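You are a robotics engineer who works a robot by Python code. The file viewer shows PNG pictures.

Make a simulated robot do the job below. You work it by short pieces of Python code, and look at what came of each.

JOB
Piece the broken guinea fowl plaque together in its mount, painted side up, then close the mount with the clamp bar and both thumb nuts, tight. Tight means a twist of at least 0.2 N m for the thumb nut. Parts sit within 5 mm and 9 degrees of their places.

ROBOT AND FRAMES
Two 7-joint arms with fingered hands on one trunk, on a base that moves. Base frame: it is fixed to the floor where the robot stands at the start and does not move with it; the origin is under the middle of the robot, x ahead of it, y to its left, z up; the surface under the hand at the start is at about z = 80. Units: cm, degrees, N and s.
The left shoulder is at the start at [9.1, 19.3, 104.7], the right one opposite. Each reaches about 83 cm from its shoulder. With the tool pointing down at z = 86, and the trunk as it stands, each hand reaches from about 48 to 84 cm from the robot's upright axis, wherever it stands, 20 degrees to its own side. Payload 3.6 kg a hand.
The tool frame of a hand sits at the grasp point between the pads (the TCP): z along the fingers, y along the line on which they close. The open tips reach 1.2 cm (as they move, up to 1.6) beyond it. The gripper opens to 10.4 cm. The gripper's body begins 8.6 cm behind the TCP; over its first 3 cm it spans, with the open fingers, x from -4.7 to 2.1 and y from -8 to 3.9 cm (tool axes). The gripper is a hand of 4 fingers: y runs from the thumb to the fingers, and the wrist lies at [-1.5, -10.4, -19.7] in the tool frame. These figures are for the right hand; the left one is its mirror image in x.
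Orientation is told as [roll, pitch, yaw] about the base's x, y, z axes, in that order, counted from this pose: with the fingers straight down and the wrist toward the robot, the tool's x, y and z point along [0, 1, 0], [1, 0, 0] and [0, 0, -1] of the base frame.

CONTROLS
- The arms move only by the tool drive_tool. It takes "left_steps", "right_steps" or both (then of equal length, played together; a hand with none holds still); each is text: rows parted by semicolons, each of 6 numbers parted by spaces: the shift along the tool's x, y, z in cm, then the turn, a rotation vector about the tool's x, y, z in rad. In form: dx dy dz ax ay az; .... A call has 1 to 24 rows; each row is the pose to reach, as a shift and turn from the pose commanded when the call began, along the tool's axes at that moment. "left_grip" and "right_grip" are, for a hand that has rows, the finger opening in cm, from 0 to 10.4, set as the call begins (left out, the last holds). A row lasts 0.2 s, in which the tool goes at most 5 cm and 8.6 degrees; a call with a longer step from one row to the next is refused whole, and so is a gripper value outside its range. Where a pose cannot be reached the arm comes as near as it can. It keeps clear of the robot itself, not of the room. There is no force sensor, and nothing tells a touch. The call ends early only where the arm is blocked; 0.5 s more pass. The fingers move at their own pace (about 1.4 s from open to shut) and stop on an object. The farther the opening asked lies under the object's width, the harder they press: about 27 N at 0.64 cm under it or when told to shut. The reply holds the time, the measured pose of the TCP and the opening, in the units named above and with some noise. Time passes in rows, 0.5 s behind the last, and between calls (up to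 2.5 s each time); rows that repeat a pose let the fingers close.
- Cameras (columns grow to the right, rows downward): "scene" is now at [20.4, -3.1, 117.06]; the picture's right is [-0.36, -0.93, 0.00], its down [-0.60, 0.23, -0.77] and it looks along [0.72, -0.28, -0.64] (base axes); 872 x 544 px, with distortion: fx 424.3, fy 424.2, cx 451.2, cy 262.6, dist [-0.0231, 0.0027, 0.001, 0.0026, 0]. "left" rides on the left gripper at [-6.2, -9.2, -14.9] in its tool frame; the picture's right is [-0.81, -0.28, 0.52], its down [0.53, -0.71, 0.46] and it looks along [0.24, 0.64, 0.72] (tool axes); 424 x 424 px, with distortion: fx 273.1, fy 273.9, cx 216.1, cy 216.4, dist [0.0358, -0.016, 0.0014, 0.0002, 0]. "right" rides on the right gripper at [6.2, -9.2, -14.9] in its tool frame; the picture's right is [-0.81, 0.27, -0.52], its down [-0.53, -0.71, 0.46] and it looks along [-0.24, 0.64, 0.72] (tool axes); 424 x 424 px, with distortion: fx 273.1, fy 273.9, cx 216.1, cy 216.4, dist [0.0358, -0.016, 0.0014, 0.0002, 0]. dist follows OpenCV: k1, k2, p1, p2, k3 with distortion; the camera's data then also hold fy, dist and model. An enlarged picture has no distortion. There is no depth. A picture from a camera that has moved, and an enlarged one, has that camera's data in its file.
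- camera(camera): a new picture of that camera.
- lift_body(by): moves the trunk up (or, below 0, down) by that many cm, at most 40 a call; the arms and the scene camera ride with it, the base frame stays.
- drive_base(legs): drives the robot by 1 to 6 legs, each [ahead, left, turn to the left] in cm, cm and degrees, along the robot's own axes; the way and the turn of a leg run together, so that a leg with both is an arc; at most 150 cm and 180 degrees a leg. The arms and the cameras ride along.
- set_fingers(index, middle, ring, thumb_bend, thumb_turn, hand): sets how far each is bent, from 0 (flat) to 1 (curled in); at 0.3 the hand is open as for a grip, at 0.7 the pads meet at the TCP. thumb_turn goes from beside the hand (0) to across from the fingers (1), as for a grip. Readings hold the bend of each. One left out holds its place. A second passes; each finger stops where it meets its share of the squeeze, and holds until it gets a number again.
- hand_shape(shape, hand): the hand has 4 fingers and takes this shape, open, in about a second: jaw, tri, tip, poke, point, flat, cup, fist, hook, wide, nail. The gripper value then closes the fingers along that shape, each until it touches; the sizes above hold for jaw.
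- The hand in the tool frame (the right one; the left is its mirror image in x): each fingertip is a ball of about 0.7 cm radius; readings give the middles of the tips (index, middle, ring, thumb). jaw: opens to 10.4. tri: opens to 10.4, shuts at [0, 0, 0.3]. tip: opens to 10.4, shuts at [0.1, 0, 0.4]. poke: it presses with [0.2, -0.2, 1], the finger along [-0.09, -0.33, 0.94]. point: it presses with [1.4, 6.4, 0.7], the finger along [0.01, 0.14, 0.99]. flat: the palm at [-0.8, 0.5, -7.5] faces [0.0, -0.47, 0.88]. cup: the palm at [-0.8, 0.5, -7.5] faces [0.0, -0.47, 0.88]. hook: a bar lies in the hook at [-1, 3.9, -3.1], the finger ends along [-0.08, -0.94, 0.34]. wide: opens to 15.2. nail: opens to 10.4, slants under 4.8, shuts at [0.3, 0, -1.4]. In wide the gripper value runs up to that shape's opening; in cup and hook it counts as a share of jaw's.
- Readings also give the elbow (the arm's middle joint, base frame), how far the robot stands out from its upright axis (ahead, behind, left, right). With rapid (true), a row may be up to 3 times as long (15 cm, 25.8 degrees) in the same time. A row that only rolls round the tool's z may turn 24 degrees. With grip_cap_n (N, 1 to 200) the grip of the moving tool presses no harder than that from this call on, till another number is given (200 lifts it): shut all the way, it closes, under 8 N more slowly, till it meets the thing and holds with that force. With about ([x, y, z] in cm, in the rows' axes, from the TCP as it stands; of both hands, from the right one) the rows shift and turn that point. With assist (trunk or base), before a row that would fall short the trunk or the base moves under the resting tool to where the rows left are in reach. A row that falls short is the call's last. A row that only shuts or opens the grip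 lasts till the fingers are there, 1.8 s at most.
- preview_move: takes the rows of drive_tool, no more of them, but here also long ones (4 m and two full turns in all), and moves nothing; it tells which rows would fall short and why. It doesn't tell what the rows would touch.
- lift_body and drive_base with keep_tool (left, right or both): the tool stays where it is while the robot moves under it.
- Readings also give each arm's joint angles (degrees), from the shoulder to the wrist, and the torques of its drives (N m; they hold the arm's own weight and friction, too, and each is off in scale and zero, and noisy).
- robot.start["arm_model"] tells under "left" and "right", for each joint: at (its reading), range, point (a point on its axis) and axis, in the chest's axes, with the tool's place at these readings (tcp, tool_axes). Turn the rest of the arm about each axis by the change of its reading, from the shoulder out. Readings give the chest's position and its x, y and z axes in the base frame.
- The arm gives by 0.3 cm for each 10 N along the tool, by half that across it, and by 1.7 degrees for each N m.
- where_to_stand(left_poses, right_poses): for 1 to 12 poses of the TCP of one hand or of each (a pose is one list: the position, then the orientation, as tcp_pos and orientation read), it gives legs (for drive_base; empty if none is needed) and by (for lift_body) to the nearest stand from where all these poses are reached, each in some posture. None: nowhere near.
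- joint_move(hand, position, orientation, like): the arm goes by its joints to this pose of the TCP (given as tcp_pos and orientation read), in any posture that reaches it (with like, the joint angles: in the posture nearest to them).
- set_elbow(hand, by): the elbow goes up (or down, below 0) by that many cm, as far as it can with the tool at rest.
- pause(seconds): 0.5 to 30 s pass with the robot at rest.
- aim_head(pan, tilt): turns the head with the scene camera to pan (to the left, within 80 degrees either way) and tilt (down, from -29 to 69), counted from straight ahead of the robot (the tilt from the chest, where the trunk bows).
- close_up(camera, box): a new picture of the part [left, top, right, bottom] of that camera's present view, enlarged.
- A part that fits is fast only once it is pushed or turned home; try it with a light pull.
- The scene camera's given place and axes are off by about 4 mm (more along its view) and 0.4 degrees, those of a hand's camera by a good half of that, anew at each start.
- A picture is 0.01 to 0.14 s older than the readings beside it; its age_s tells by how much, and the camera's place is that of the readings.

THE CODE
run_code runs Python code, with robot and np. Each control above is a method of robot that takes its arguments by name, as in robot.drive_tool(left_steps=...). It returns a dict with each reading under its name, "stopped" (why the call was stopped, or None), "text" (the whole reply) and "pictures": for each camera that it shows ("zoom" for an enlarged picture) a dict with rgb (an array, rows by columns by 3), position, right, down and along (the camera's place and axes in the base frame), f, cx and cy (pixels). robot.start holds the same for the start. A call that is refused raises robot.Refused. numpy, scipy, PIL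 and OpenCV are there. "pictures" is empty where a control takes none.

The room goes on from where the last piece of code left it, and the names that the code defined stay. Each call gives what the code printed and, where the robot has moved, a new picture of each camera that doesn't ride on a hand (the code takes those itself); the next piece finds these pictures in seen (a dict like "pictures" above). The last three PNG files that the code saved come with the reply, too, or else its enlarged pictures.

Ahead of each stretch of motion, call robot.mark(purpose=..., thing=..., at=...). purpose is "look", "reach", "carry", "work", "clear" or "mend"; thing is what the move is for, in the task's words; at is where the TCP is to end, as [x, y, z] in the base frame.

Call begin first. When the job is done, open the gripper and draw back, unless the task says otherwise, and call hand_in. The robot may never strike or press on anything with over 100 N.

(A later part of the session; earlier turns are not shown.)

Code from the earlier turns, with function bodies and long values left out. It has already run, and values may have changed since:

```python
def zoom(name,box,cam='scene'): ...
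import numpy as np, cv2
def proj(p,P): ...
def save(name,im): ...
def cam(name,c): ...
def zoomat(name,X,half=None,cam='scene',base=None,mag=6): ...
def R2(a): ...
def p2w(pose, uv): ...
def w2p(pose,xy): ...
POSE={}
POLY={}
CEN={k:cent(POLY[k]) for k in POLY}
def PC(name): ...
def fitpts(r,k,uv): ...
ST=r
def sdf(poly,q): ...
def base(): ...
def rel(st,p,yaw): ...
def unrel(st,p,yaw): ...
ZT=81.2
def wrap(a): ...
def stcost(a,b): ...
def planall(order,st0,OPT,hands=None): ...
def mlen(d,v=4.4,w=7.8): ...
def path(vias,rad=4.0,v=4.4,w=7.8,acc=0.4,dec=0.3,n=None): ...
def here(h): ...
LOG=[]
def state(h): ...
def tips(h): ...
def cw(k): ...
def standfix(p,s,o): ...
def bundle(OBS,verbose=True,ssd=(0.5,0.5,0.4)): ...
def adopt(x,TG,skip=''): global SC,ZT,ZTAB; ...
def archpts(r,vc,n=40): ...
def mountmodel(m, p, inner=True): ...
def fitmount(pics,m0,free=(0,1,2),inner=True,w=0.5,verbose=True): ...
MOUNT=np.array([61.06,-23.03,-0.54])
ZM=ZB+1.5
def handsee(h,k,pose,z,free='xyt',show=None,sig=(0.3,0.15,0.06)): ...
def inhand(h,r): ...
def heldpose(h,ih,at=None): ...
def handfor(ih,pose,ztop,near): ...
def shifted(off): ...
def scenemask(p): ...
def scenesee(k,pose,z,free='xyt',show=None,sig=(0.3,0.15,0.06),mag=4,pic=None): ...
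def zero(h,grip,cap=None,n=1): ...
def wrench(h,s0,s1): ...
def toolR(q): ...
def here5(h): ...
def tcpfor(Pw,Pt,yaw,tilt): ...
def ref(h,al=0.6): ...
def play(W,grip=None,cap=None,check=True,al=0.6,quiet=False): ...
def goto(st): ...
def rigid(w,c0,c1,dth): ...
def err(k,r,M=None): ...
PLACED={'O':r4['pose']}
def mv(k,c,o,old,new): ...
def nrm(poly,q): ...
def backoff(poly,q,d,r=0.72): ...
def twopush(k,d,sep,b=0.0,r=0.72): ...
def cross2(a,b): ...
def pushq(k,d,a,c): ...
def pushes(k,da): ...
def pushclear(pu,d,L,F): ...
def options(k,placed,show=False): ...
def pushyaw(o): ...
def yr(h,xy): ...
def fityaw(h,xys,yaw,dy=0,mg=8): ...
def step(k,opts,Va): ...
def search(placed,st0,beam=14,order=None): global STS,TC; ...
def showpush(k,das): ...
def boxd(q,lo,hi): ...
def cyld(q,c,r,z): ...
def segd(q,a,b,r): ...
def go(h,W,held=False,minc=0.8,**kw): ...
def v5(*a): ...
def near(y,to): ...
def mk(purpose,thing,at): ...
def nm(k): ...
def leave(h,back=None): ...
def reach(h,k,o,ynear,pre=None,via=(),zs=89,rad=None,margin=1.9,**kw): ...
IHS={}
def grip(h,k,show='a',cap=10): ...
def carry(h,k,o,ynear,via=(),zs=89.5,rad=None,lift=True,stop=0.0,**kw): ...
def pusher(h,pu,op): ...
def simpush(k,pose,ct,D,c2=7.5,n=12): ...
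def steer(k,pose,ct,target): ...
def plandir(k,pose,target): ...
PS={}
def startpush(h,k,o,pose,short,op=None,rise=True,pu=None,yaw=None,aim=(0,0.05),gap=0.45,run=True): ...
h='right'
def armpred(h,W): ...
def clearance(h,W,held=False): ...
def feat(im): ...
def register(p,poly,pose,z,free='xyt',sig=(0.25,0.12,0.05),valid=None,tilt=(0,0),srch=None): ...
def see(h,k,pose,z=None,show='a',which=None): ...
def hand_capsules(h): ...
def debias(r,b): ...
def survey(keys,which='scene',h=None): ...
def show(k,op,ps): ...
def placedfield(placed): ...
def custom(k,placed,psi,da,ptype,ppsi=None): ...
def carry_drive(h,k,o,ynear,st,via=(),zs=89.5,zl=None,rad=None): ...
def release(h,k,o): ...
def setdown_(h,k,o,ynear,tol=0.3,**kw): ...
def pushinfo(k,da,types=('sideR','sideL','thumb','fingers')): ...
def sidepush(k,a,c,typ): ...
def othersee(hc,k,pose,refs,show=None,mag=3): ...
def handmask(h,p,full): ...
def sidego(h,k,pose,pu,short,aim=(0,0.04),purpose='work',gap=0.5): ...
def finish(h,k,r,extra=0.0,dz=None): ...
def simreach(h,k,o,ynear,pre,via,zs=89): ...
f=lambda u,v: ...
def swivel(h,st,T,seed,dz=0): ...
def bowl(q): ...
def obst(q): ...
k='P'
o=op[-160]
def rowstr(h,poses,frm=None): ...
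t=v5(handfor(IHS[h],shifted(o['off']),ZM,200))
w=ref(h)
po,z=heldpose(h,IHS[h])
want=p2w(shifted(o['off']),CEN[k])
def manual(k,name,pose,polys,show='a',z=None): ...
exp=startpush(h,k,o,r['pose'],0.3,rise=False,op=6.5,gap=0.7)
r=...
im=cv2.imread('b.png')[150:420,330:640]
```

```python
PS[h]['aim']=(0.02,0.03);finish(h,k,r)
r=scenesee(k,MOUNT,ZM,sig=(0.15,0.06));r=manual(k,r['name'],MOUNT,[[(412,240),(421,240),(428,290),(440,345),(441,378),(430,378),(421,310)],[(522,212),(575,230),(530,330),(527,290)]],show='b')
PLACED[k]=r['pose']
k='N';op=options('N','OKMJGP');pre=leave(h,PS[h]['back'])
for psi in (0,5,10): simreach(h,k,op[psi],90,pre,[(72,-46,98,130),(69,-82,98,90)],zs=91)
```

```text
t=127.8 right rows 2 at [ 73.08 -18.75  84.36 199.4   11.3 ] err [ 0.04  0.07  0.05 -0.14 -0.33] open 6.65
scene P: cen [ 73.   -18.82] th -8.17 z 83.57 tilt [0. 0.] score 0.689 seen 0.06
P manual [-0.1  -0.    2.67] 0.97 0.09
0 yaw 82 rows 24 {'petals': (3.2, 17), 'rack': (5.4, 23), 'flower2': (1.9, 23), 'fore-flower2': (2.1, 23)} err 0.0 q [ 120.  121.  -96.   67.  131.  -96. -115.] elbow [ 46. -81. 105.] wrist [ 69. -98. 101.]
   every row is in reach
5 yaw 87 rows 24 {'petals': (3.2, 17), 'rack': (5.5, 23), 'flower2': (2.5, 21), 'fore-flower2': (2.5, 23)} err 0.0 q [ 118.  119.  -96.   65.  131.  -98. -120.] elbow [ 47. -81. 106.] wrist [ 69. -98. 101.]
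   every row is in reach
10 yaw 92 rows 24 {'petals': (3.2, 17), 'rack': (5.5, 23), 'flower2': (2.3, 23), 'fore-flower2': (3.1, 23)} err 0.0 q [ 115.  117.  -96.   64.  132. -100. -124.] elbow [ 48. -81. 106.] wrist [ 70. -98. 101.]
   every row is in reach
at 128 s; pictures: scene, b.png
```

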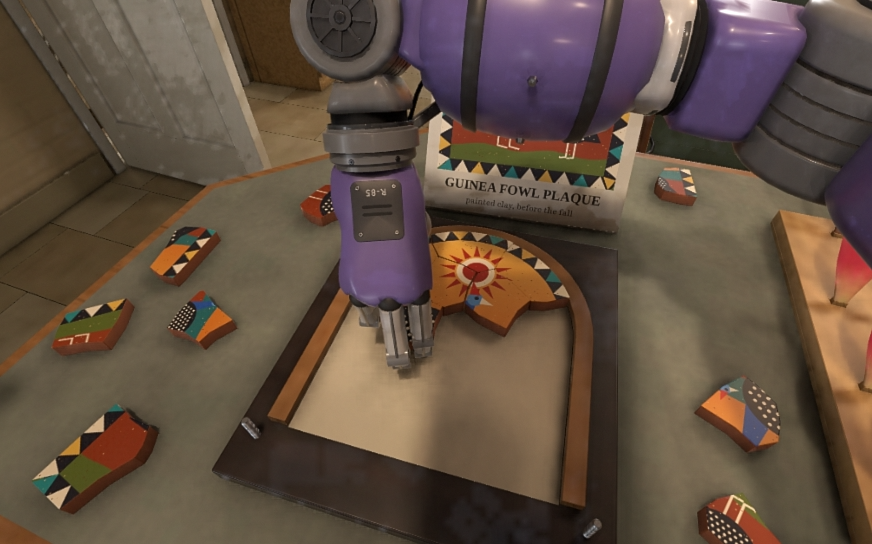

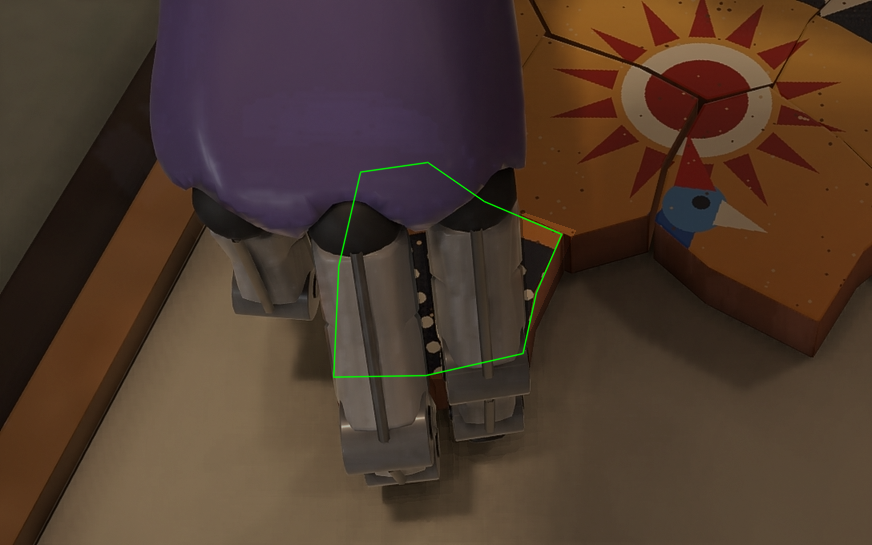

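```python
print(cw('N').round(2),POSE['N'][2]);rs=[]
for n in ['r2','r3','s1_N','s0_right']:
    q=register(PC(n),POLY['N'],POSE['N'],ZT,sig=(0.21,0.1,0.05))
    if q: print(n,p2w(q['pose'],CEN['N']).round(2),q['pose'][2].round(1),round(q['score'],2),round(q['frac'],2));rs.append(q)
good=[q for q in rs if q['score']>0.85 and q['frac']>0.25]
cn=np.mean([p2w(q['pose'],CEN['N']) for q in good],0);print(cn);POSE['N'][:2]+=cn-cw('N')
o=op[5]
reach(h,k,o,87,pre=pre,via=[(72,-46,98,130),(69,-82,98,90)],zs=91,margin=2.2)
state(h);survey('OKMJGP')
```

```text
[ 68.51 -87.75] 81.82192789109016
r2 [ 68.26 -87.45] 82.1 0.86 0.45
r3 [ 68.29 -87.49] 81.7 0.97 0.36
s1_N [ 68.46 -87.68] 81.8 0.86 1.0
s0_right [ 68.52 -87.75] 81.8 0.66 1.0
[ 68.33653022 -87.5383896 ]
clearance {'petals': (3.2, 17), 'rack': (5.3, 23), 'flower2': (2.6, 23), 'fore-flower2': (2.6, 23)}
t=133.0 right rows 24 at [ 68.35 -87.44  81.21  86.9   -0.1 ] err [ 0.01  0.09 -0.13  0.08 -0.1 ] open 8.4
{'tcp_pos': [68.35, -87.44, 81.21], 'orientation': [-0.1, -0.1, 86.9], 'opening': 8.4, 'bend': [0.38, 0.38, 0.95, 0.37, 0.98], 'fingertips': [[0.92, 4.83, 0.38], [-0.78, 4.82, 0.4], [-2.39, -0.73, -5.5], [-0.04, -5.1, 0.32]], 'joint angles': [116.5, 119.6, -96.3, 66.8, 132.4, -97.4, -119.9], 'joint torques': [-2.27, 2.69, 5.61, -0.8, 0.39, -0.19, 0.0], 'elbow': [46.66, -80.71, 106.11]} base [31.78, -35.24, 22.3] chest [38.84, -32.09, 105.53] t 133.0
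O [ 0.08  0.02 -0.39] (0.99,1.00); K [ 0.02 -0.15  0.79] (0.99,1.00); M [-0.03  0.08  0.33] (0.99,1.00); J [-0.09  0.    0.94] (0.99,1.00); G [ 0.02 -0.07  0.93] (0.99,1.00); P [-0.11  0.01  2.58] (1.00,1.00);
at 133 s; pictures: scene, 409_zoom.png, 411_zoom.png, 413_zoom.png
```

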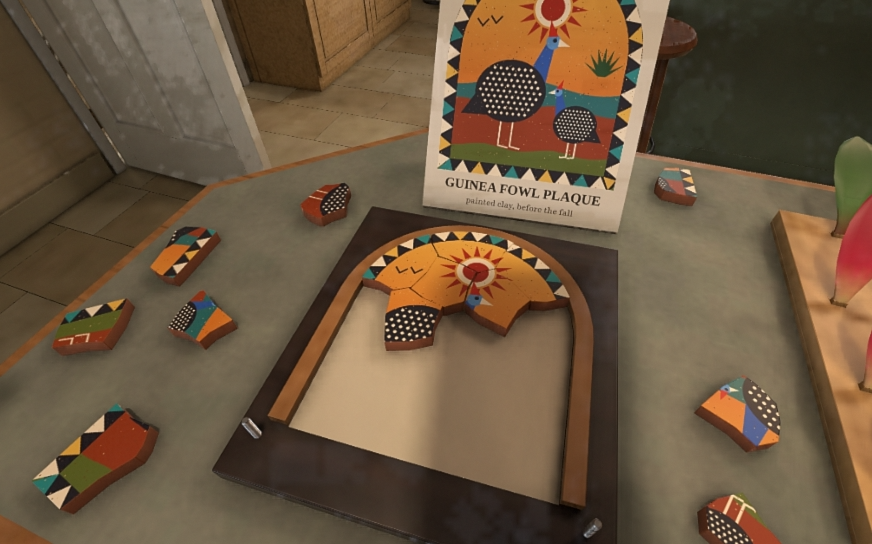

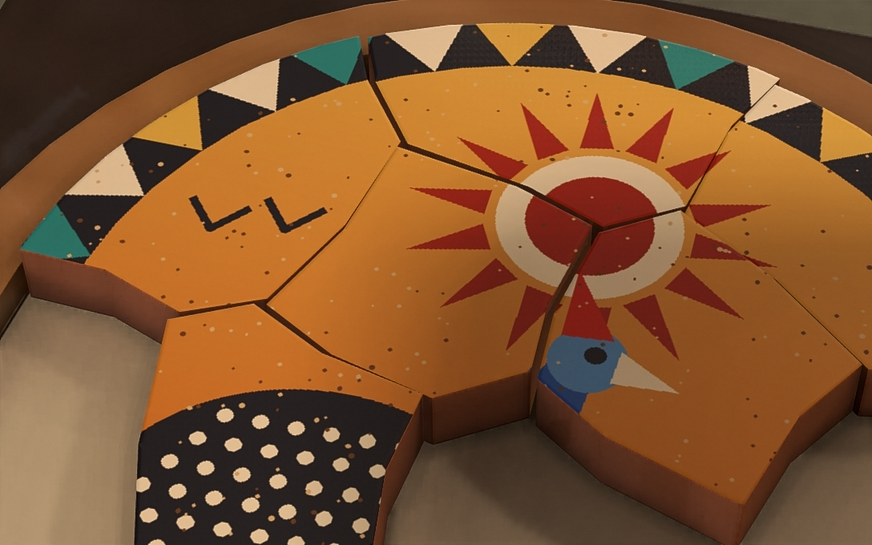

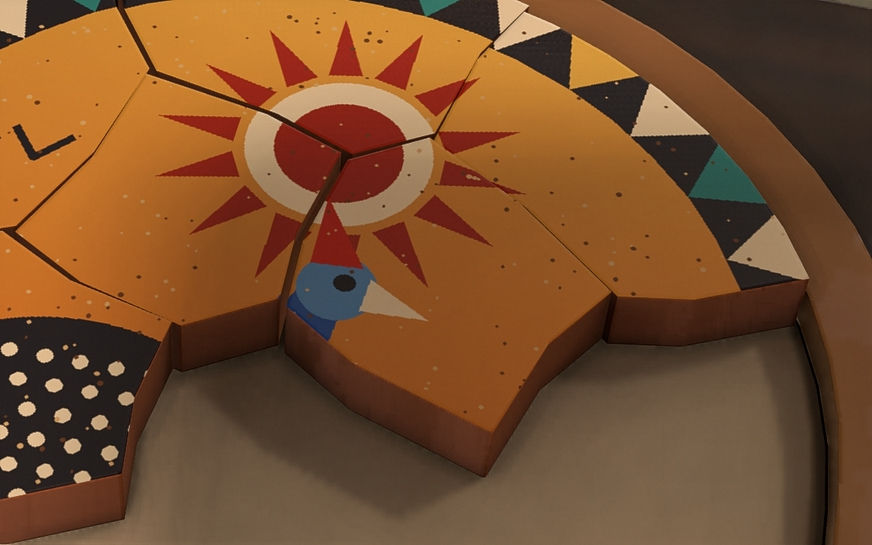

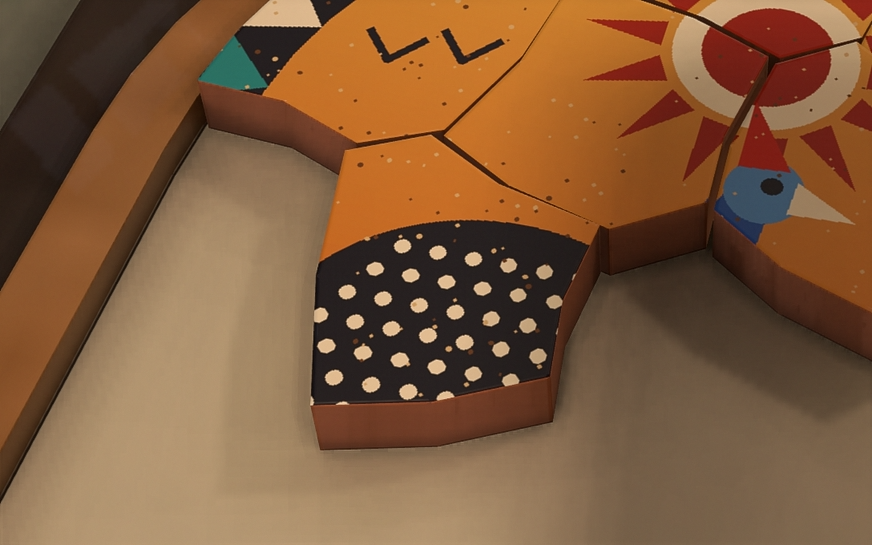

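```python
zero(h,0,cap=10);print(ST[h+'_fingertips'])
T=tips(h)[[0,1,3]];a=R2(here(h)[3])@[1,0];s_=sdf(POLY[k],w2p(POSE[k],T));print(s_.round(2))
sh=((s_[:2].mean()-s_[2])/2)*a;print('shift est',sh)
po=POSE[k].copy();po[:2]+=sh;IHS[h]=inhand(h,dict(pose=po,z=ZT))
def pushq2(k,da,pu):
    return pu
for st in ((24,-38,15),):
    print(st);PLAN=search('OKMJGPN',np.array(st,float),beam=12)
```

```text
t=134.7 right grip 0 -> 5.82 [68.39, -87.44, 81.23]
[[0.96, 3.02, 0.39], [-0.82, 3.6, 0.42], [-2.39, -0.73, -5.5], [0.04, -4.03, 0.37]]
[0.31 0.52 0.94]
shift est [-0.01427091 -0.26350476]
(24, -38, 15)
cost 57.910661758012026
H right pick [ 24. -38.  15.] 146 [ 44. -22.] place [ 24. -38.  15.] -26 [47.  1.] psi -25 ang 4 w 5.2 L 2.8@5 thumb 5 an 11 base 0.0
D left pick [ 24. -38.  15.] -109 [53. 27.] place [ 24. -38.  15.] -31 [45. -0.] psi -30 ang 11 w 5.1 L 2.7@-20 thumb -20 an 1 base 0.0
C right pick [ 24. -20.  15.] 5 [58. 15.] place [ 24. -20.  15.] 184 [45. -7.] psi -175 ang 7 w 7.5 L 3.0@5 fingers -175 an 2 base 1.5
E right pick [ 24. -20.  15.] 10 [67.  0.] place [ 24. -20.  15.] 104 [ 40. -11.] psi 105 ang 13 w 6.6 L 1.9@-10 sideR 92 an 1 base 3.7
F right pick [ 24. -20.  15.] 7 [ 70. -46.] place [ 11. -25.  15.] 4 [ 51. -21.] psi 5 ang 6 w 6.0 L 2.6@-5 thumb -5 an 5 base 0.0
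I right pick [ 11. -25.  15.] 131 [ 44. -34.] place [ 11. -25.  15.] -21 [ 51. -15.] psi -20 ang 9 w 3.3 L 2.4@-10 thumb -10 an 19 base 0.0
B left pick [ 11. -25.  15.] -14 [50. 14.] place [ 11. -25.  15.] -1 [52. -4.] psi 0 ang 5 w 7.0 L 2.4@5 thumb 5 an 5 base 0.0
A left pick [ 11. -25.  15.] -70 [62. 22.] place [ 11. -25.  15.] 74 [ 50. -10.] psi 75 ang 5 w 5.4 L 2.7@50 thumb 50 an 7 base 0.0
L right pick [ 11. -25.  15.] -42 [ 26. -51.] place [ 24. -50.  15.] -1 [41.  9.] psi 0 ang 7 w 4.8 L 2.4@-5 thumb -5 an 5 base 0.0
Q right pick [ 24. -50.  15.] 6 [ 64. -52.] place [ 24. -50.  15.] 89 [41. 15.] psi 90 ang 7 w 5.4 L 3.6@0 sideR 103 an 0 base 3.8
at 135 s; pictures: scene
```

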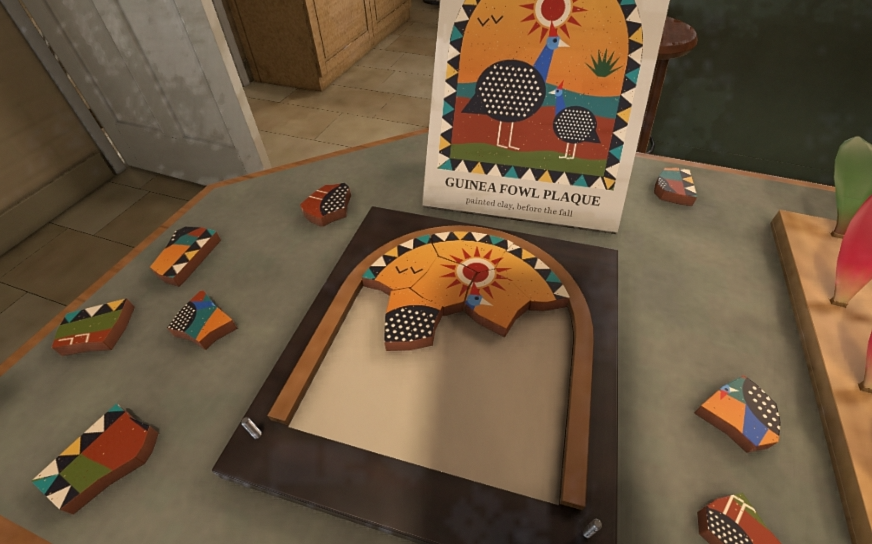

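```python
S5=np.array([24,-38,15.])
carry_drive(h,k,o,5,S5,zl=98,via=[(74,-50,98,50)],zs=89.5,rad=[6,8])
po,z=heldpose(h,IHS[h]);print(p2w(po,CEN[k]),po[2],z);r=handsee(h,k,po,z,free='xytzab',show='a',sig=(0.3,0.15,0.06));print(sdf(POLY[k],w2p(r['pose'],tips(h)[[0,1,3]])).round(2),ST[h+'_opening'])
```

```text
clearance {'petals': (2.6, 12), 'rack': (5.8, 0), 'flower2': (2.7, 0), 'fore-flower2': (3.1, 0)}
Traceback (most recent call last):
  File "code94", line 3, in <module>
    carry_drive(h,k,o,5,S5,zl=98,via=[(74,-50,98,50)],zs=89.5,rad=[6,8])
    ~~~~~~~~~~~^^^^^^^^^^^^^^^^^^^^^^^^^^^^^^^^^^^^^^^^^^^^^^^^^^^^^^^^^
  File "code67", line 5, in carry_drive
    go(h,path([w,v5(w[:2],zl or zs,w[3])]+[v5(*v) for v in via]+[v5(pw,yw)],rad=rad or [4]+[7]*len(via)),held=True)
    ~~^^^^^^^^^^^^^^^^^^^^^^^^^^^^^^^^^^^^^^^^^^^^^^^^^^^^^^^^^^^^^^^^^^^^^^^^^^^^^^^^^^^^^^^^^^^^^^^^^^^^^^^^^^^^^
RuntimeError: right: right hand would fall short: row 15, 16, 17, 18, 19, 20 (row 15: joint 4 at its end (1 is at the shoulder); short by 4.2 cm and 5.0 degrees; another posture of the arm reaches the last pose; with assist the robot looks for a place from which the rows are in reach)
right fingertips at the last pose, as now bent (base frame): [[81.2, -20.4, 89.1], [82.1, -22.0, 89.1], [78.2, -24.5, 95.0], [74.5, -22.7, 89.2]]
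at 135 s; pictures: scene
```

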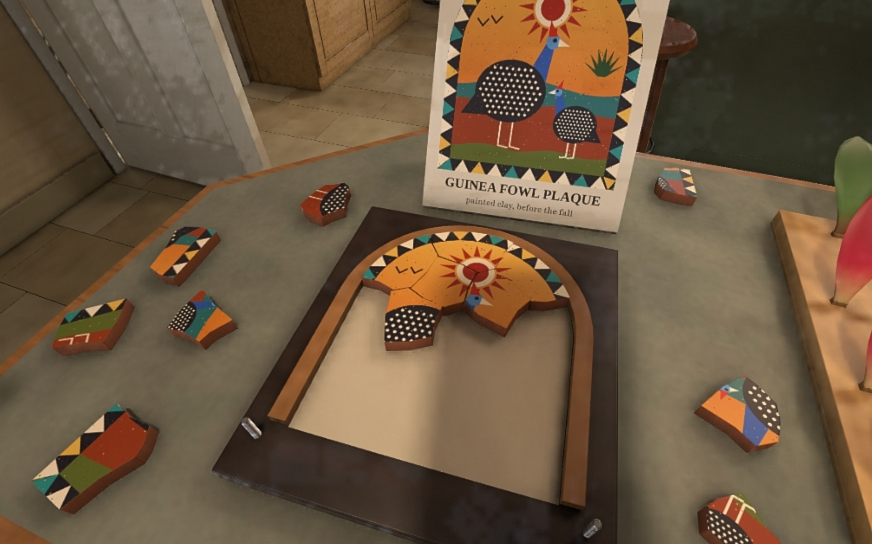

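```python
carry_drive(h,k,o,5,S5,zl=98,via=[(84,-52,98,55)],zs=89.5,rad=[6,8])
po,z=heldpose(h,IHS[h]);print(p2w(po,CEN[k]),po[2],z);r=handsee(h,k,po,z,free='xytzab',show='a',sig=(0.3,0.15,0.06));print(sdf(POLY[k],w2p(r['pose'],tips(h)[[0,1,3]])).round(2),ST[h+'_opening'])
```

```text
clearance {'petals': (2.3, 12), 'rack': (5.8, 0), 'flower2': (2.7, 0), 'fore-petals': (-0.1, 16), 'fore-flower2': (3.1, 0), 'upper-petals': (-0.6, 16)}
Traceback (most recent call last):
  File "code95", line 2, in <module>
    carry_drive(h,k,o,5,S5,zl=98,via=[(84,-52,98,55)],zs=89.5,rad=[6,8])
    ~~~~~~~~~~~^^^^^^^^^^^^^^^^^^^^^^^^^^^^^^^^^^^^^^^^^^^^^^^^^^^^^^^^^
  File "code67", line 5, in carry_drive
    go(h,path([w,v5(w[:2],zl or zs,w[3])]+[v5(*v) for v in via]+[v5(pw,yw)],rad=rad or [4]+[7]*len(via)),held=True)
    ~~^^^^^^^^^^^^^^^^^^^^^^^^^^^^^^^^^^^^^^^^^^^^^^^^^^^^^^^^^^^^^^^^^^^^^^^^^^^^^^^^^^^^^^^^^^^^^^^^^^^^^^^^^^^^^
RuntimeError: too near {'petals': (2.3, 12), 'rack': (5.8, 0), 'flower2': (2.7, 0), 'fore-petals': (-0.1, 16), 'fore-flower2': (3.1, 0), 'upper-petals': (-0.6, 16)}
at 135 s; pictures: none, as the robot has not moved
```

```python
w=ref(h);t=v5(handfor(IHS[h],shifted(o['off']),ZM,5))
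for via,zs in (((84,-52,98,55),97),((82,-52,99,65),98),((86,-50,99,60),98)):
    pr,yr_=rel(S5,np.r_[t[:2],zs],t[3]);pw,yw=unrel(base(),pr,yr_)
    W=path([w,v5(w[:2],98,w[3]),v5(*via),v5(pw,yw)],rad=[6,8]);Q,E,pts=armpred(h,W)
    print(clearance(h,W,True),E.max().round(2),pts[::3,3].round(0).tolist(),np.degrees(Q[::3,3]).round(0))
    print('  ',robot.preview_move(**{h+'_steps':rowstr(h,[(q[:3],toolR(q)) for q in W[-24:]])})['text'].split('\n')[0])
```

```text
{'petals': (3.1, 12), 'rack': (5.8, 0), 'flower2': (2.7, 0), 'fore-petals': (2.0, 15), 'fore-flower2': (3.1, 0), 'upper-petals': (1.5, 15)} 0.0 [[47.0, -81.0, 107.0], [47.0, -80.0, 111.0], [45.0, -80.0, 112.0], [48.0, -80.0, 111.0], [57.0, -79.0, 110.0], [72.0, -69.0, 100.0], [78.0, -55.0, 105.0]] [ 67.  66.  91. 109. 122. 133. 128.]
   every row is in reach
{'petals': (3.5, 5), 'rack': (5.8, 0), 'flower2': (2.7, 0), 'fore-petals': (2.7, 15), 'fore-flower2': (3.1, 0), 'upper-petals': (2.2, 15)} 0.0 [[47.0, -81.0, 107.0], [47.0, -80.0, 111.0], [45.0, -80.0, 112.0], [48.0, -80.0, 111.0], [56.0, -79.0, 110.0], [72.0, -69.0, 101.0], [78.0, -55.0, 106.0]] [ 67.  66.  91. 109. 121. 133. 128.]
   every row is in reach
{'petals': (3.5, 5), 'rack': (5.8, 0), 'flower2': (2.7, 0), 'fore-petals': (2.9, 15), 'fore-flower2': (3.1, 0), 'upper-petals': (2.4, 15)} 0.0 [[47.0, -81.0, 107.0], [47.0, -80.0, 111.0], [46.0, -80.0, 112.0], [50.0, -80.0, 111.0], [59.0, -78.0, 108.0], [72.0, -69.0, 101.0], [78.0, -55.0, 106.0]] [ 67.  66.  90. 106. 116. 128. 127.]
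   every row is in reach
at 135 s; pictures: scene
```

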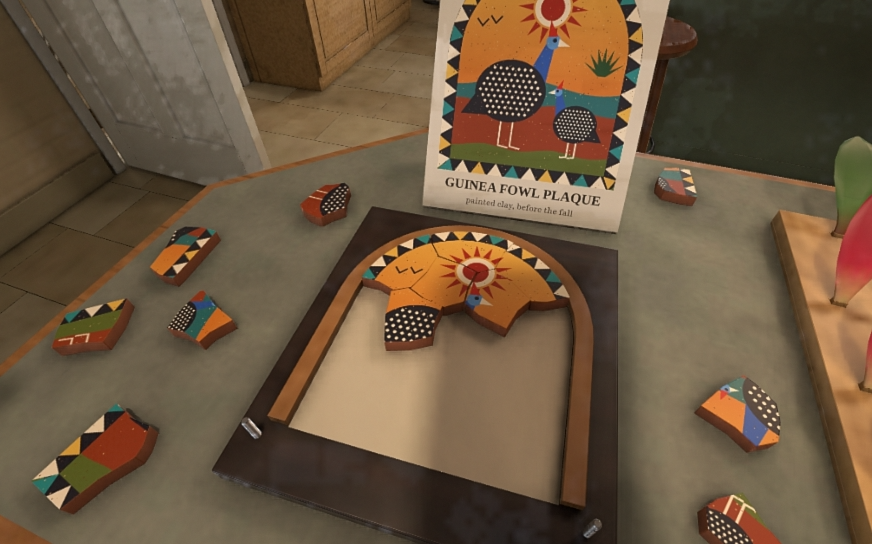

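```python
mk('carry',nm(k),t);w=ref(h)
go(h,path([w,v5(w[:2],96,w[3]),v5(w[0]+3,w[1]+6,98.5,w[3]-15)],rad=6),held=True)
goto(S5);print(here(h).round(1),ST[h+'_elbow'])
w=ref(h)
go(h,path([w,v5(76,-52,98.5,45),v5(t[:2],92,t[3]),t+v5(0,0,2.6)],rad=[8,4]),held=True);print(ST[h+'_elbow'])
po,z=heldpose(h,IHS[h]);print(p2w(po,CEN[k]),po[2],z);r=handsee(h,k,po,z,free='xytzab',show='a',sig=(0.3,0.15,0.06));print(sdf(POLY[k],w2p(r['pose'],tips(h)[[0,1,3]])).round(2),ST[h+'_opening'])
```

```text
clearance {'petals': (4.6, 6), 'rack': (5.8, 0), 'flower2': (2.7, 0), 'fore-flower2': (3.1, 0)}
t=136.7 right rows 7 at [ 71.45 -81.41  98.46  71.6   -0.1 ] err [ 0.08  0.07 -0.04 -0.27 -0.1 ] open 5.09
base [24.28, -37.68, 14.9] t 138.0 chest [31.42, -35.8, 105.5]
[ 57.3 -88.8  98.4  64.3] [30.3, -83.33, 111.76]
clearance {'petals': (2.8, 10), 'fore-petals': (2.1, 12), 'upper-petals': (1.6, 12)}
t=142.5 right rows 18 at [ 71.91 -30.73  86.22   4.8   -0.  ] err [-0.03 -0.04  0.28  0.26 -0.  ] open 5.04
[68.03, -61.15, 107.82]
[ 71.54222962 -30.71264261] -0.27807210890983747 86.45187936429711
right cam N: cen [ 71.91 -31.02] th -3.06 z 85.69 tilt [-1.2  2.4] score 0.711 seen 0.54
[0.13 0.2  0.88] 5.04
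at 142 s; pictures: scene, a.png
```

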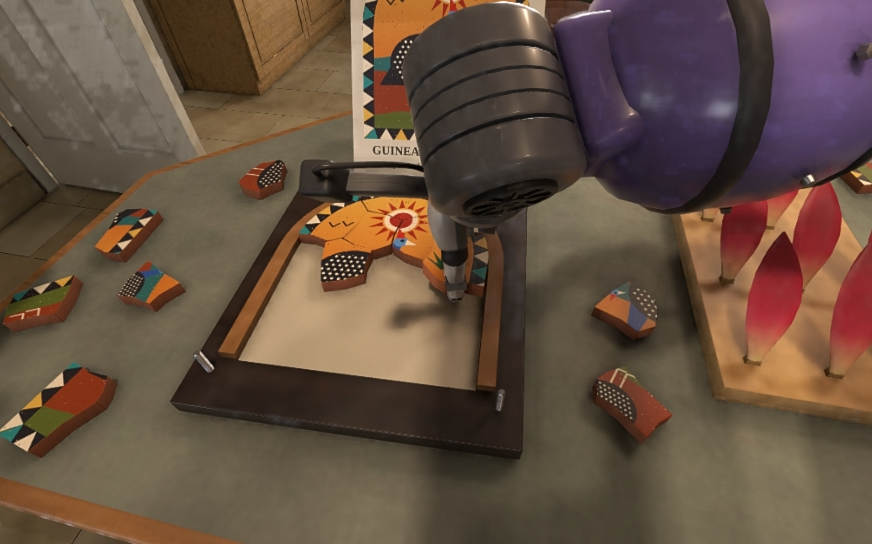

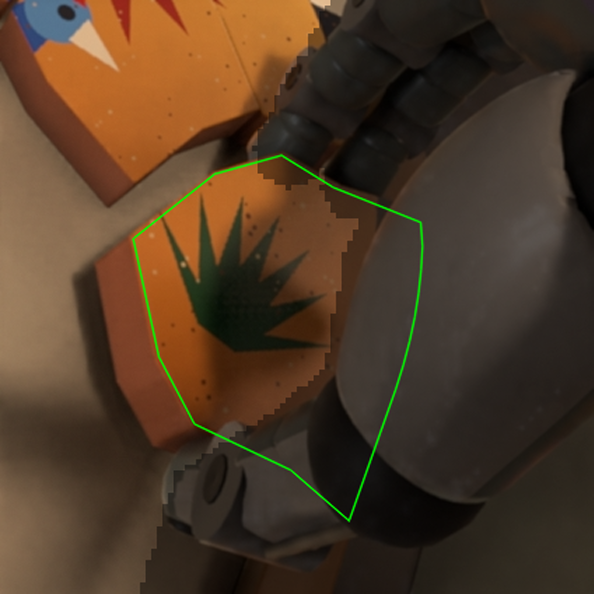

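```python
rs=scenesee(k,po,z,show='b',mag=6)
ph=PC(r['name']);ps=PC(rs['name']);vs=scenemask(ps)
for zz in (85.6,85.9,86.2,86.5):
    a=register(ph,POLY[k],r['pose'],zz,valid=r['valid'],sig=(0.21,0.06),free='xytab');b=register(ps,POLY[k],rs['pose'],zz,valid=None,sig=(0.21,0.06))
    print(zz,p2w(a['pose'],CEN[k]).round(2),a['pose'][2].round(1),np.degrees(a['tilt']).round(1),round(a['score'],2),'|',p2w(b['pose'],CEN[k]).round(2),b['pose'][2].round(1),round(b['score'],2),sdf(POLY[k],w2p(a['pose'],tips(h)[[0,1,3]])).round(2))
print(ST[h+'_fingertips'])
```

```text
scene N: cen [ 71.48 -31.02] th -4.53 z 86.45 tilt [0. 0.] score 0.939 seen 0.17
85.6 [ 71.96 -31.04] -3.0 [-1.2  2.6] 0.69 | [ 72.2  -30.96] -3.2 0.41 [0.09 0.16 0.92]
85.9 [ 71.8  -30.95] -3.0 [-1.4  2.6] 0.69 | [ 71.93 -30.98] -3.5 0.41 [0.24 0.29 0.77]
86.2 [ 71.63 -30.85] -3.1 [-1.8  2.6] 0.68 | [ 71.67 -30.99] -3.7 0.41 [0.39 0.42 0.61]
86.5 [ 71.46 -30.76] -3.4 [-2.6  2.3] 0.67 | [ 71.4  -31.01] -3.9 0.4 [0.55 0.56 0.46]
[[0.91, 2.95, 0.38], [-0.79, 3.18, 0.39], [-2.52, -0.54, -6.65], [0.07, -3.89, 0.29]]
at 142 s; pictures: b.png
```

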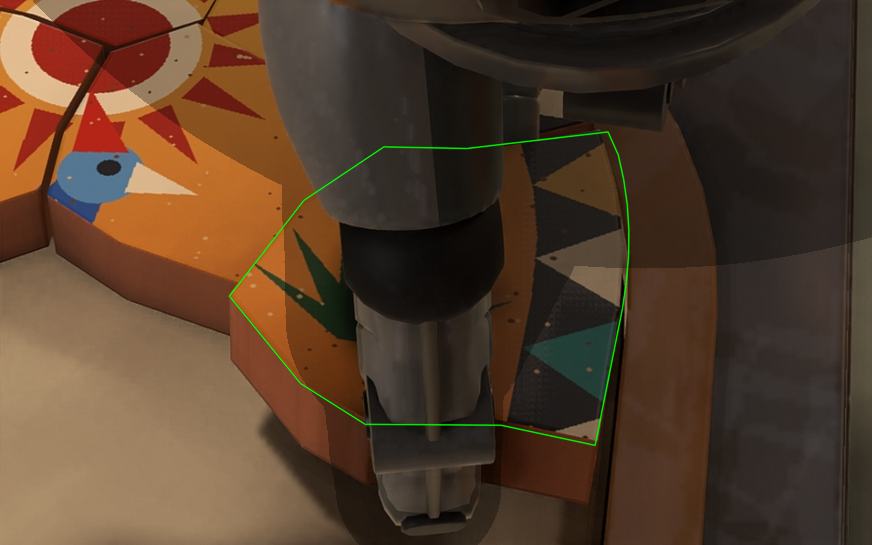

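```python
def posefrom(k,c,th): return np.r_[np.array(c)-R2(th)@np.array([CEN[k][1],-CEN[k][0]])*SC,th]
IHS[h]=inhand(h,dict(pose=posefrom(k,(71.5,-30.95),-3.8),z=86.38))
o=dict(o,off=np.array([-0.55,-3.05]));o['push']=dict(o['push'],psi=-10)
t=v5(handfor(IHS[h],shifted(o['off']),ZM,5));w=ref(h)
go(h,path([w,v5(t[:2],t[2]+1.3,t[3]),t],rad=0.8,v=1.6,dec=0.25),held=True)
po,z=heldpose(h,IHS[h]);print(p2w(po,CEN[k]),p2w(shifted(o['off']),CEN[k]),z)
r=scenesee(k,po,ZM,sig=(0.15,0.06));assert np.linalg.norm(r['cen']-p2w(shifted(o['off']),CEN[k]))<0.4 and abs(z-ZM)<0.35
release(h,k,o);r=see(h,k,r['pose'],show='a')
```

```text
t=143.7 right rows 4 at [ 71.93 -29.99  83.38   8.1   -0.1 ] err [ 0.02  0.15 -0.03  0.04 -0.1 ] open 5.14
[ 71.53334394 -30.23323645] [ 71.51654745 -30.38264035] 83.53999999999999
scene N: cen [ 71.61 -30.4 ] th -1.23 z 83.57 tilt [0. 0.] score 0.979 seen 0.05
t=145.2 right grip 6.760000000000001 -> 6.88 [71.71, -30.24, 83.4]
scene N: cen [ 71.57 -30.43] th -0.06 z 83.57 tilt [0. 0.] score 0.992 seen 0.04
right cam N: cen [ 71.48 -30.45] th -0.54 z 83.57 tilt [0. 0.] score 0.748 seen 0.64
  err [-0.48 -3.08 -0.  ]
at 145 s; pictures: scene, as.png, ah.png
```

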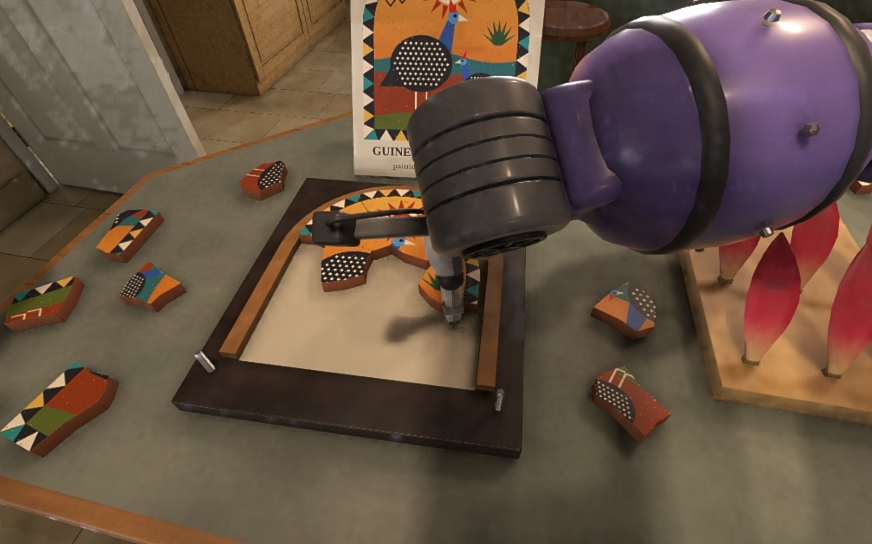

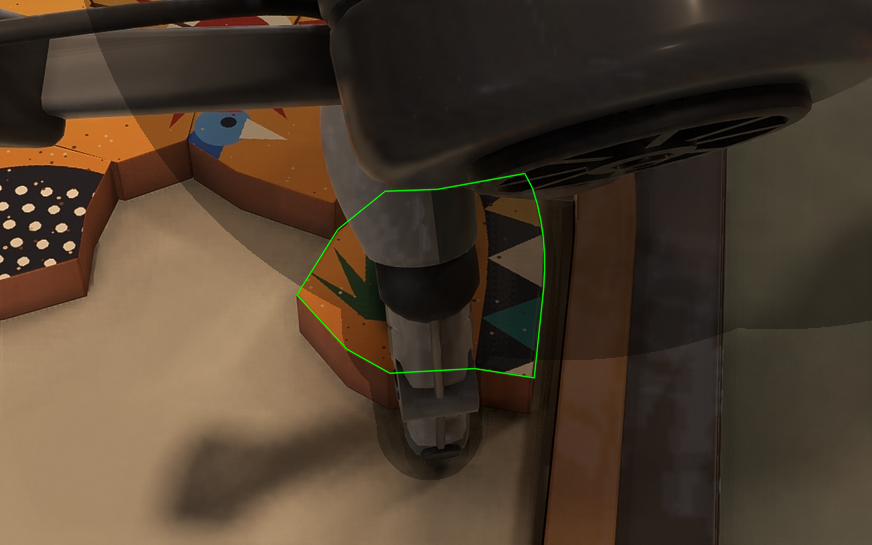

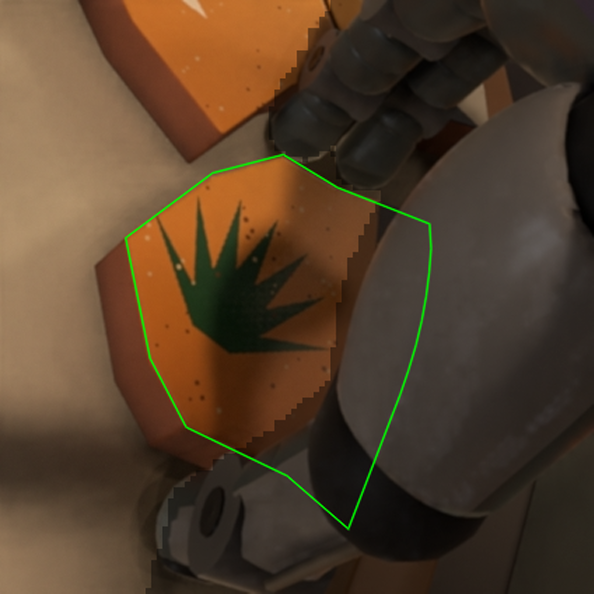

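```python
print(w2p(MOUNT,tips(h)).round(2),ST[h+'_fingertips'])
exp=startpush(h,k,o,r['pose'],1.0,rise=False,op=6.8,gap=0.6,aim=(0.03,0.03),yaw=here(h)[3]-3)
print(ST[h+'_elbow'],'expected',w2p(MOUNT,p2w(exp,CEN[k]))-CEN[k]);r=see(h,k,exp,which='hand');rG=see(h,'G',PLACED['G'],show=None,which='hand')
```

```text
[[ 5.77 14.63]
 [ 7.43 15.19]
 [ 9.64 10.43]
 [ 7.79  6.64]] [[0.78, 4.0, 0.27], [-0.94, 4.31, 0.39], [-2.43, -0.69, -5.53], [-0.03, -4.16, 0.24]]
Traceback (most recent call last):
  File "code100", line 3, in <module>
    exp=startpush(h,k,o,r['pose'],1.0,rise=False,op=6.8,gap=0.6,aim=(0.03,0.03),yaw=here(h)[3]-3)
RuntimeError: right: right hand would fall short: row 2, 3, 4, 5, 6, 7, 8 (row 2: joint 2 at its end (1 is at the shoulder); short by 0.7 cm and 7.0 degrees; another posture of the arm reaches the last pose; with assist the robot looks for a place from which the rows are in reach)
right fingertips at the last pose, as now bent (base frame): [[77.9, -28.7, 84.8], [78.3, -30.4, 84.8], [72.3, -32.5, 89.5], [70.0, -30.2, 83.0]]
at 145 s; pictures: scene
```

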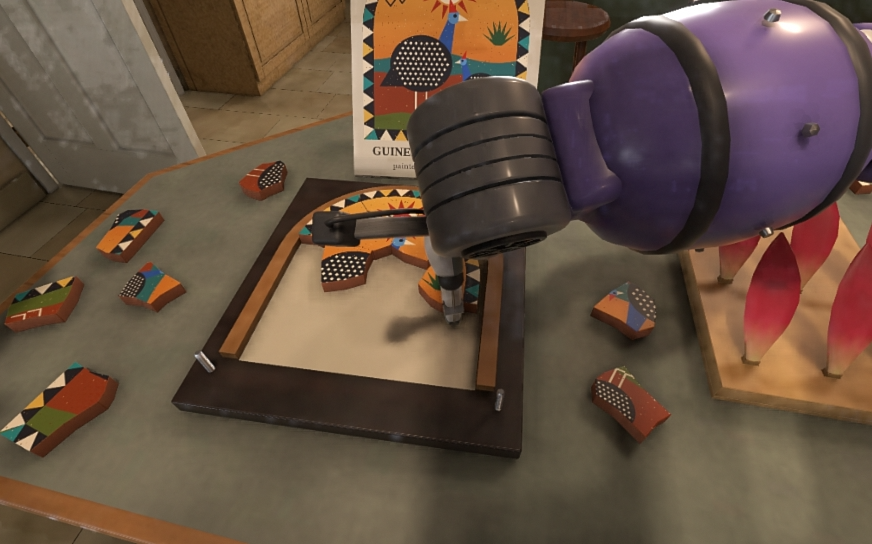

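```python
state(h)
for i in range(len(LOG)-6,len(LOG)): print(LOG[i]['right_joint angles'],LOG[i]['right_elbow'])
for yw in (8,20,35,50):
    W=startpush(h,k,o,r['pose'],0.0,rise=False,op=6.8,gap=0.6,aim=(0.03,0.03),yaw=yw,run=False)
    print(yw,robot.preview_move(**{h+'_steps':rowstr(h,[(q[:3],toolR(q)) for q in W])})['text'].split('\n')[0])
```

```text
{'tcp_pos': [71.71, -30.24, 83.4], 'orientation': [-0.2, -0.1, 8.0], 'opening': 6.88, 'bend': [0.45, 0.42, 0.96, 0.44, 0.99], 'fingertips': [[0.78, 4.0, 0.27], [-0.94, 4.31, 0.39], [-2.43, -0.69, -5.53], [-0.03, -4.16, 0.24]], 'joint angles': [-51.5, 146.7, 84.3, 128.0, 53.2, -93.1, 101.8], 'joint torques': [14.99, -0.12, 7.04, -1.22, -1.68, 0.18, 0.16], 'elbow': [68.16, -61.05, 105.66]} base [24.24, -37.69, 14.9] chest [31.38, -35.78, 105.62] t 145.2
[116.5, 119.6, -96.3, 66.8, 132.4, -97.4, -119.9] [46.66, -80.71, 106.11]
[116.4, 119.7, -96.2, 66.9, 132.3, -97.3, -119.8] [46.66, -80.71, 106.11]
[103.6, 126.5, -62.0, 79.9, 139.1, -100.4, -84.2] [43.85, -79.56, 111.92]
[-46.0, 146.6, 84.7, 128.2, 59.0, -94.4, 104.5] [68.03, -61.15, 107.82]
[-51.5, 146.8, 84.3, 127.6, 53.1, -92.9, 101.5] [68.29, -61.02, 105.41]
[-51.5, 146.7, 84.3, 128.0, 53.2, -93.1, 101.8] [68.16, -61.05, 105.66]
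8 right hand would fall short: row 2, 3, 4, 5, 6 (row 2: joint 2 at its end (1 is at the shoulder); short by 0.7 cm and 6.0 degrees; another posture of the arm reaches the last pose; with assist the robot looks for a place from which the rows are in reach)
20 every row is in reach
35 right hand would fall short: row 2 (row 2: joint 2 at its end (1 is at the shoulder); short by 0.3 cm and 4.0 degrees; another posture of the arm reaches the last pose; with assist the robot looks for a place from which the rows are in reach)
50 right hand would fall short: row 3 (row 3: joint 2 at its end (1 is at the shoulder); short by 0.3 cm and 3.0 degrees; another posture of the arm reaches the last pose; with assist the robot looks for a place from which the rows are in reach)
at 145 s; pictures: scene
```

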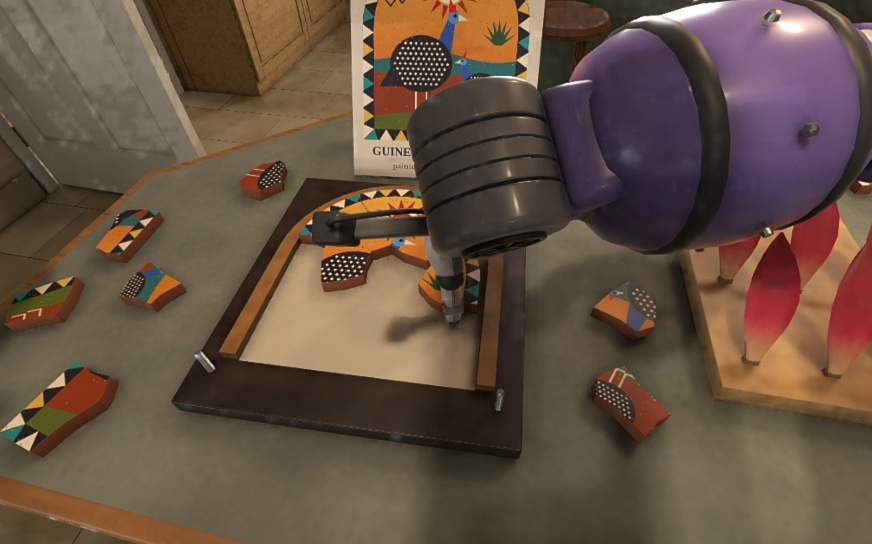

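```python
for yw in (20,28,35):
    W=startpush(h,k,o,r['pose'],0.0,rise=True,op=6.8,gap=0.6,aim=(0.03,0.03),yaw=yw,run=False);Q,E,pts=armpred(h,W)
    print(yw,robot.preview_move(**{h+'_steps':rowstr(h,[(q[:3],toolR(q)) for q in W])})['text'].split('\n')[0],np.degrees(Q[:,1]).round(0),E.max().round(2),clearance(h,W))
```

```text
20 every row is in reach [147. 147. 147. 147. 147. 147. 147. 146. 145. 145. 144. 144.] 0.43 {}
28 every row is in reach [147. 146. 146. 144. 144. 144. 144. 143. 142. 142. 141. 141.] 0.0 {}
35 every row is in reach [147. 146. 145. 144. 142. 141. 141. 141. 141. 140. 140. 139. 139.] 0.0 {}
at 145 s; pictures: scene
```

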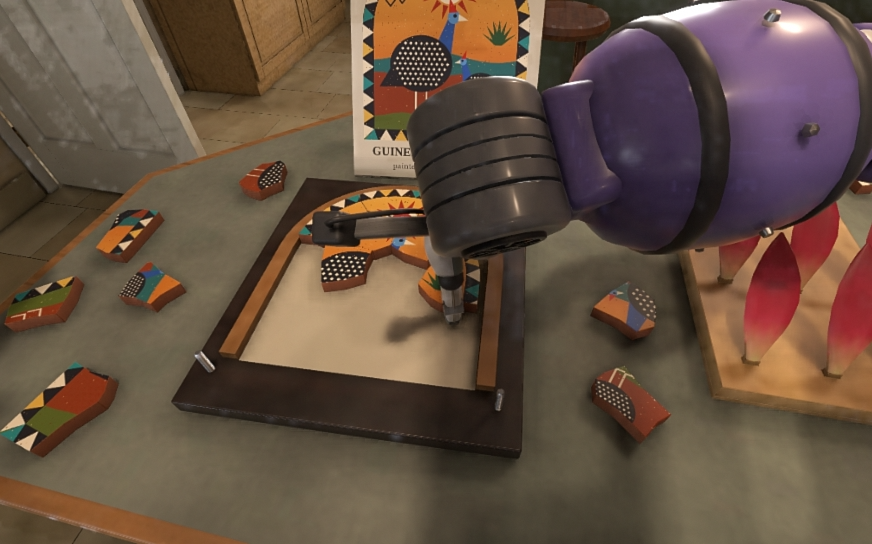

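```python
exp=startpush(h,k,o,r['pose'],1.0,rise=True,op=6.6,gap=0.6,aim=(0.03,0.03),yaw=28)
print(ST[h+'_elbow'],'expected',w2p(MOUNT,p2w(exp,CEN[k]))-CEN[k]);r=see(h,k,exp);rG=see(h,'G',PLACED['G'],show=None,which='hand');print(err('G',dict(pose=PLACED['G'],cen=p2w(PLACED['G'],CEN['G']))))
```

```text
t=148.5 right rows 11 at [ 73.45 -28.53  84.13  27.7  -13.1 ] err [ 0.18  0.05 -0.16 -0.3   0.2 ] open 6.7
[67.39, -63.94, 106.11] expected [-0.13192281 -0.95680343]
scene N: cen [ 72.06 -31.56] th -35.11 z 83.57 tilt [0. 0.] score 0.413 seen 0.03
right cam N: cen [ 73.6  -30.96] th -6.36 z 83.57 tilt [0. 0.] score 0.887 seen 0.24
  err [ 0.01 -0.95 -5.82]
right cam G: cen [ 76.3  -25.85] th -16.57 z 83.57 tilt [0. 0.] score 0.874 seen 0.81
  err [ -0.11  -0.53 -16.03]
[ 0.02 -0.07  0.93]
at 149 s; pictures: scene, as.png, ah.png
```

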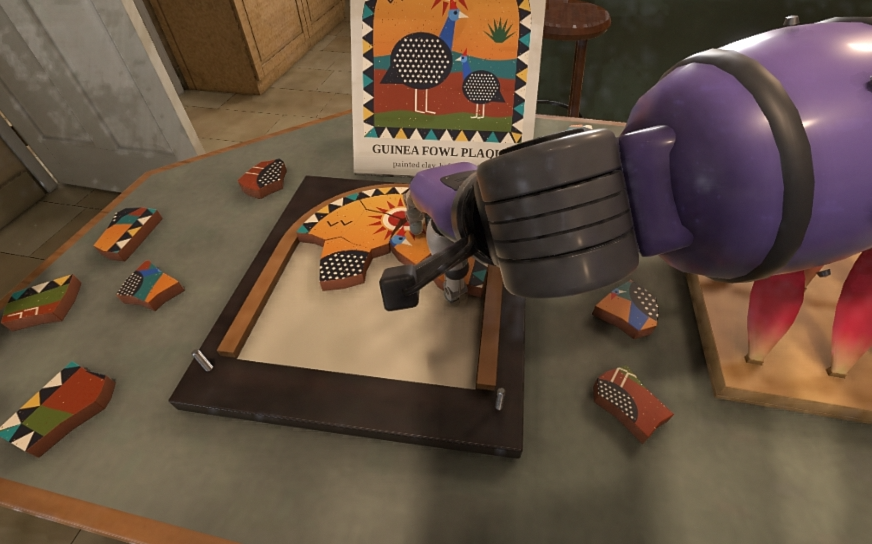

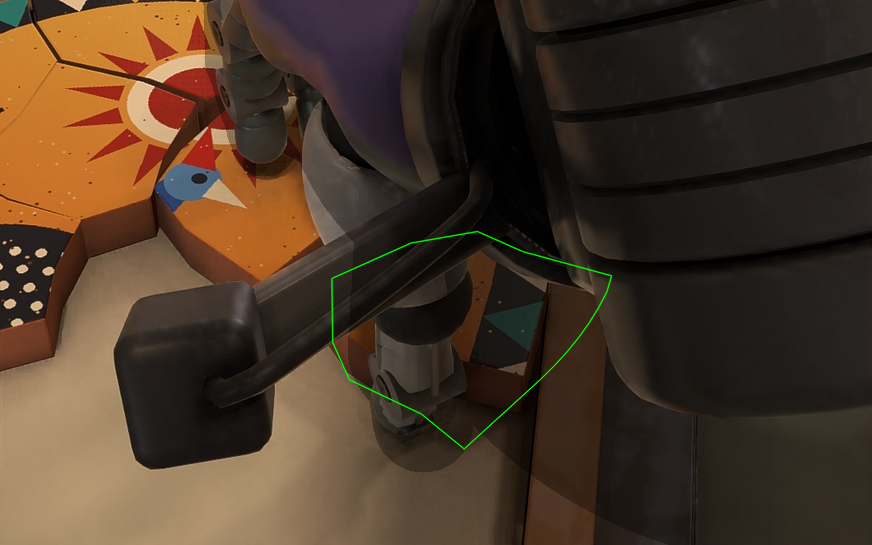

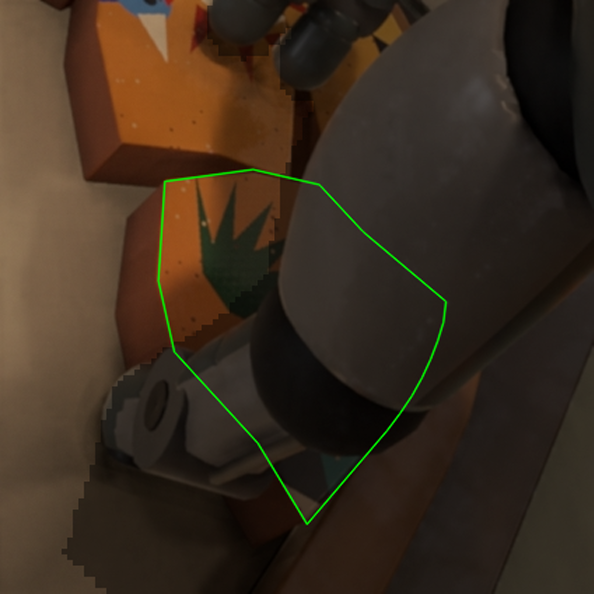

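```python
PLACED['G']=rG['pose'];survey('OKMJP')
p=cam('l_tmpf','left');print(proj(PC('l_tmpf'),[*p2w(MOUNT,CEN['G']),ZM]))
p=cam('r_tmpf','right');z=zoom('r_tmp',[60,60,300,300],'right')
cam('s6','scene');z2=zoomat('s6_z',[77,-24,83.5],base=PC('s6'),mag=3.5)
save('a',z2['rgb']);save('b',cv2.resize((255*(z['rgb']/255.)**0.7).astype(np.uint8),None,fx=2,fy=2,interpolation=cv2.INTER_CUBIC));print(tips(h).round(2),w2p(MOUNT,tips(h)).round(2))
```

```text
O [-0.14  0.1   0.45] (0.99,0.62); K not seen; M [-0.18  0.04  0.07] (0.99,1.00); J [-0.27 -0.01 -0.3 ] (0.99,1.00); P [-0.16 -0.03  1.67] (1.00,1.00); 
[494.60597484  44.14638165]
[[ 76.67 -25.91  84.63]
 [ 77.48 -27.53  84.71]
 [ 73.02 -31.67  89.32]
 [ 69.99 -30.47  82.91]] [[ 2.75 15.71]
 [ 4.37 16.54]
 [ 8.57 12.09]
 [ 7.39  9.04]]
at 149 s; pictures: a.png, b.png
```

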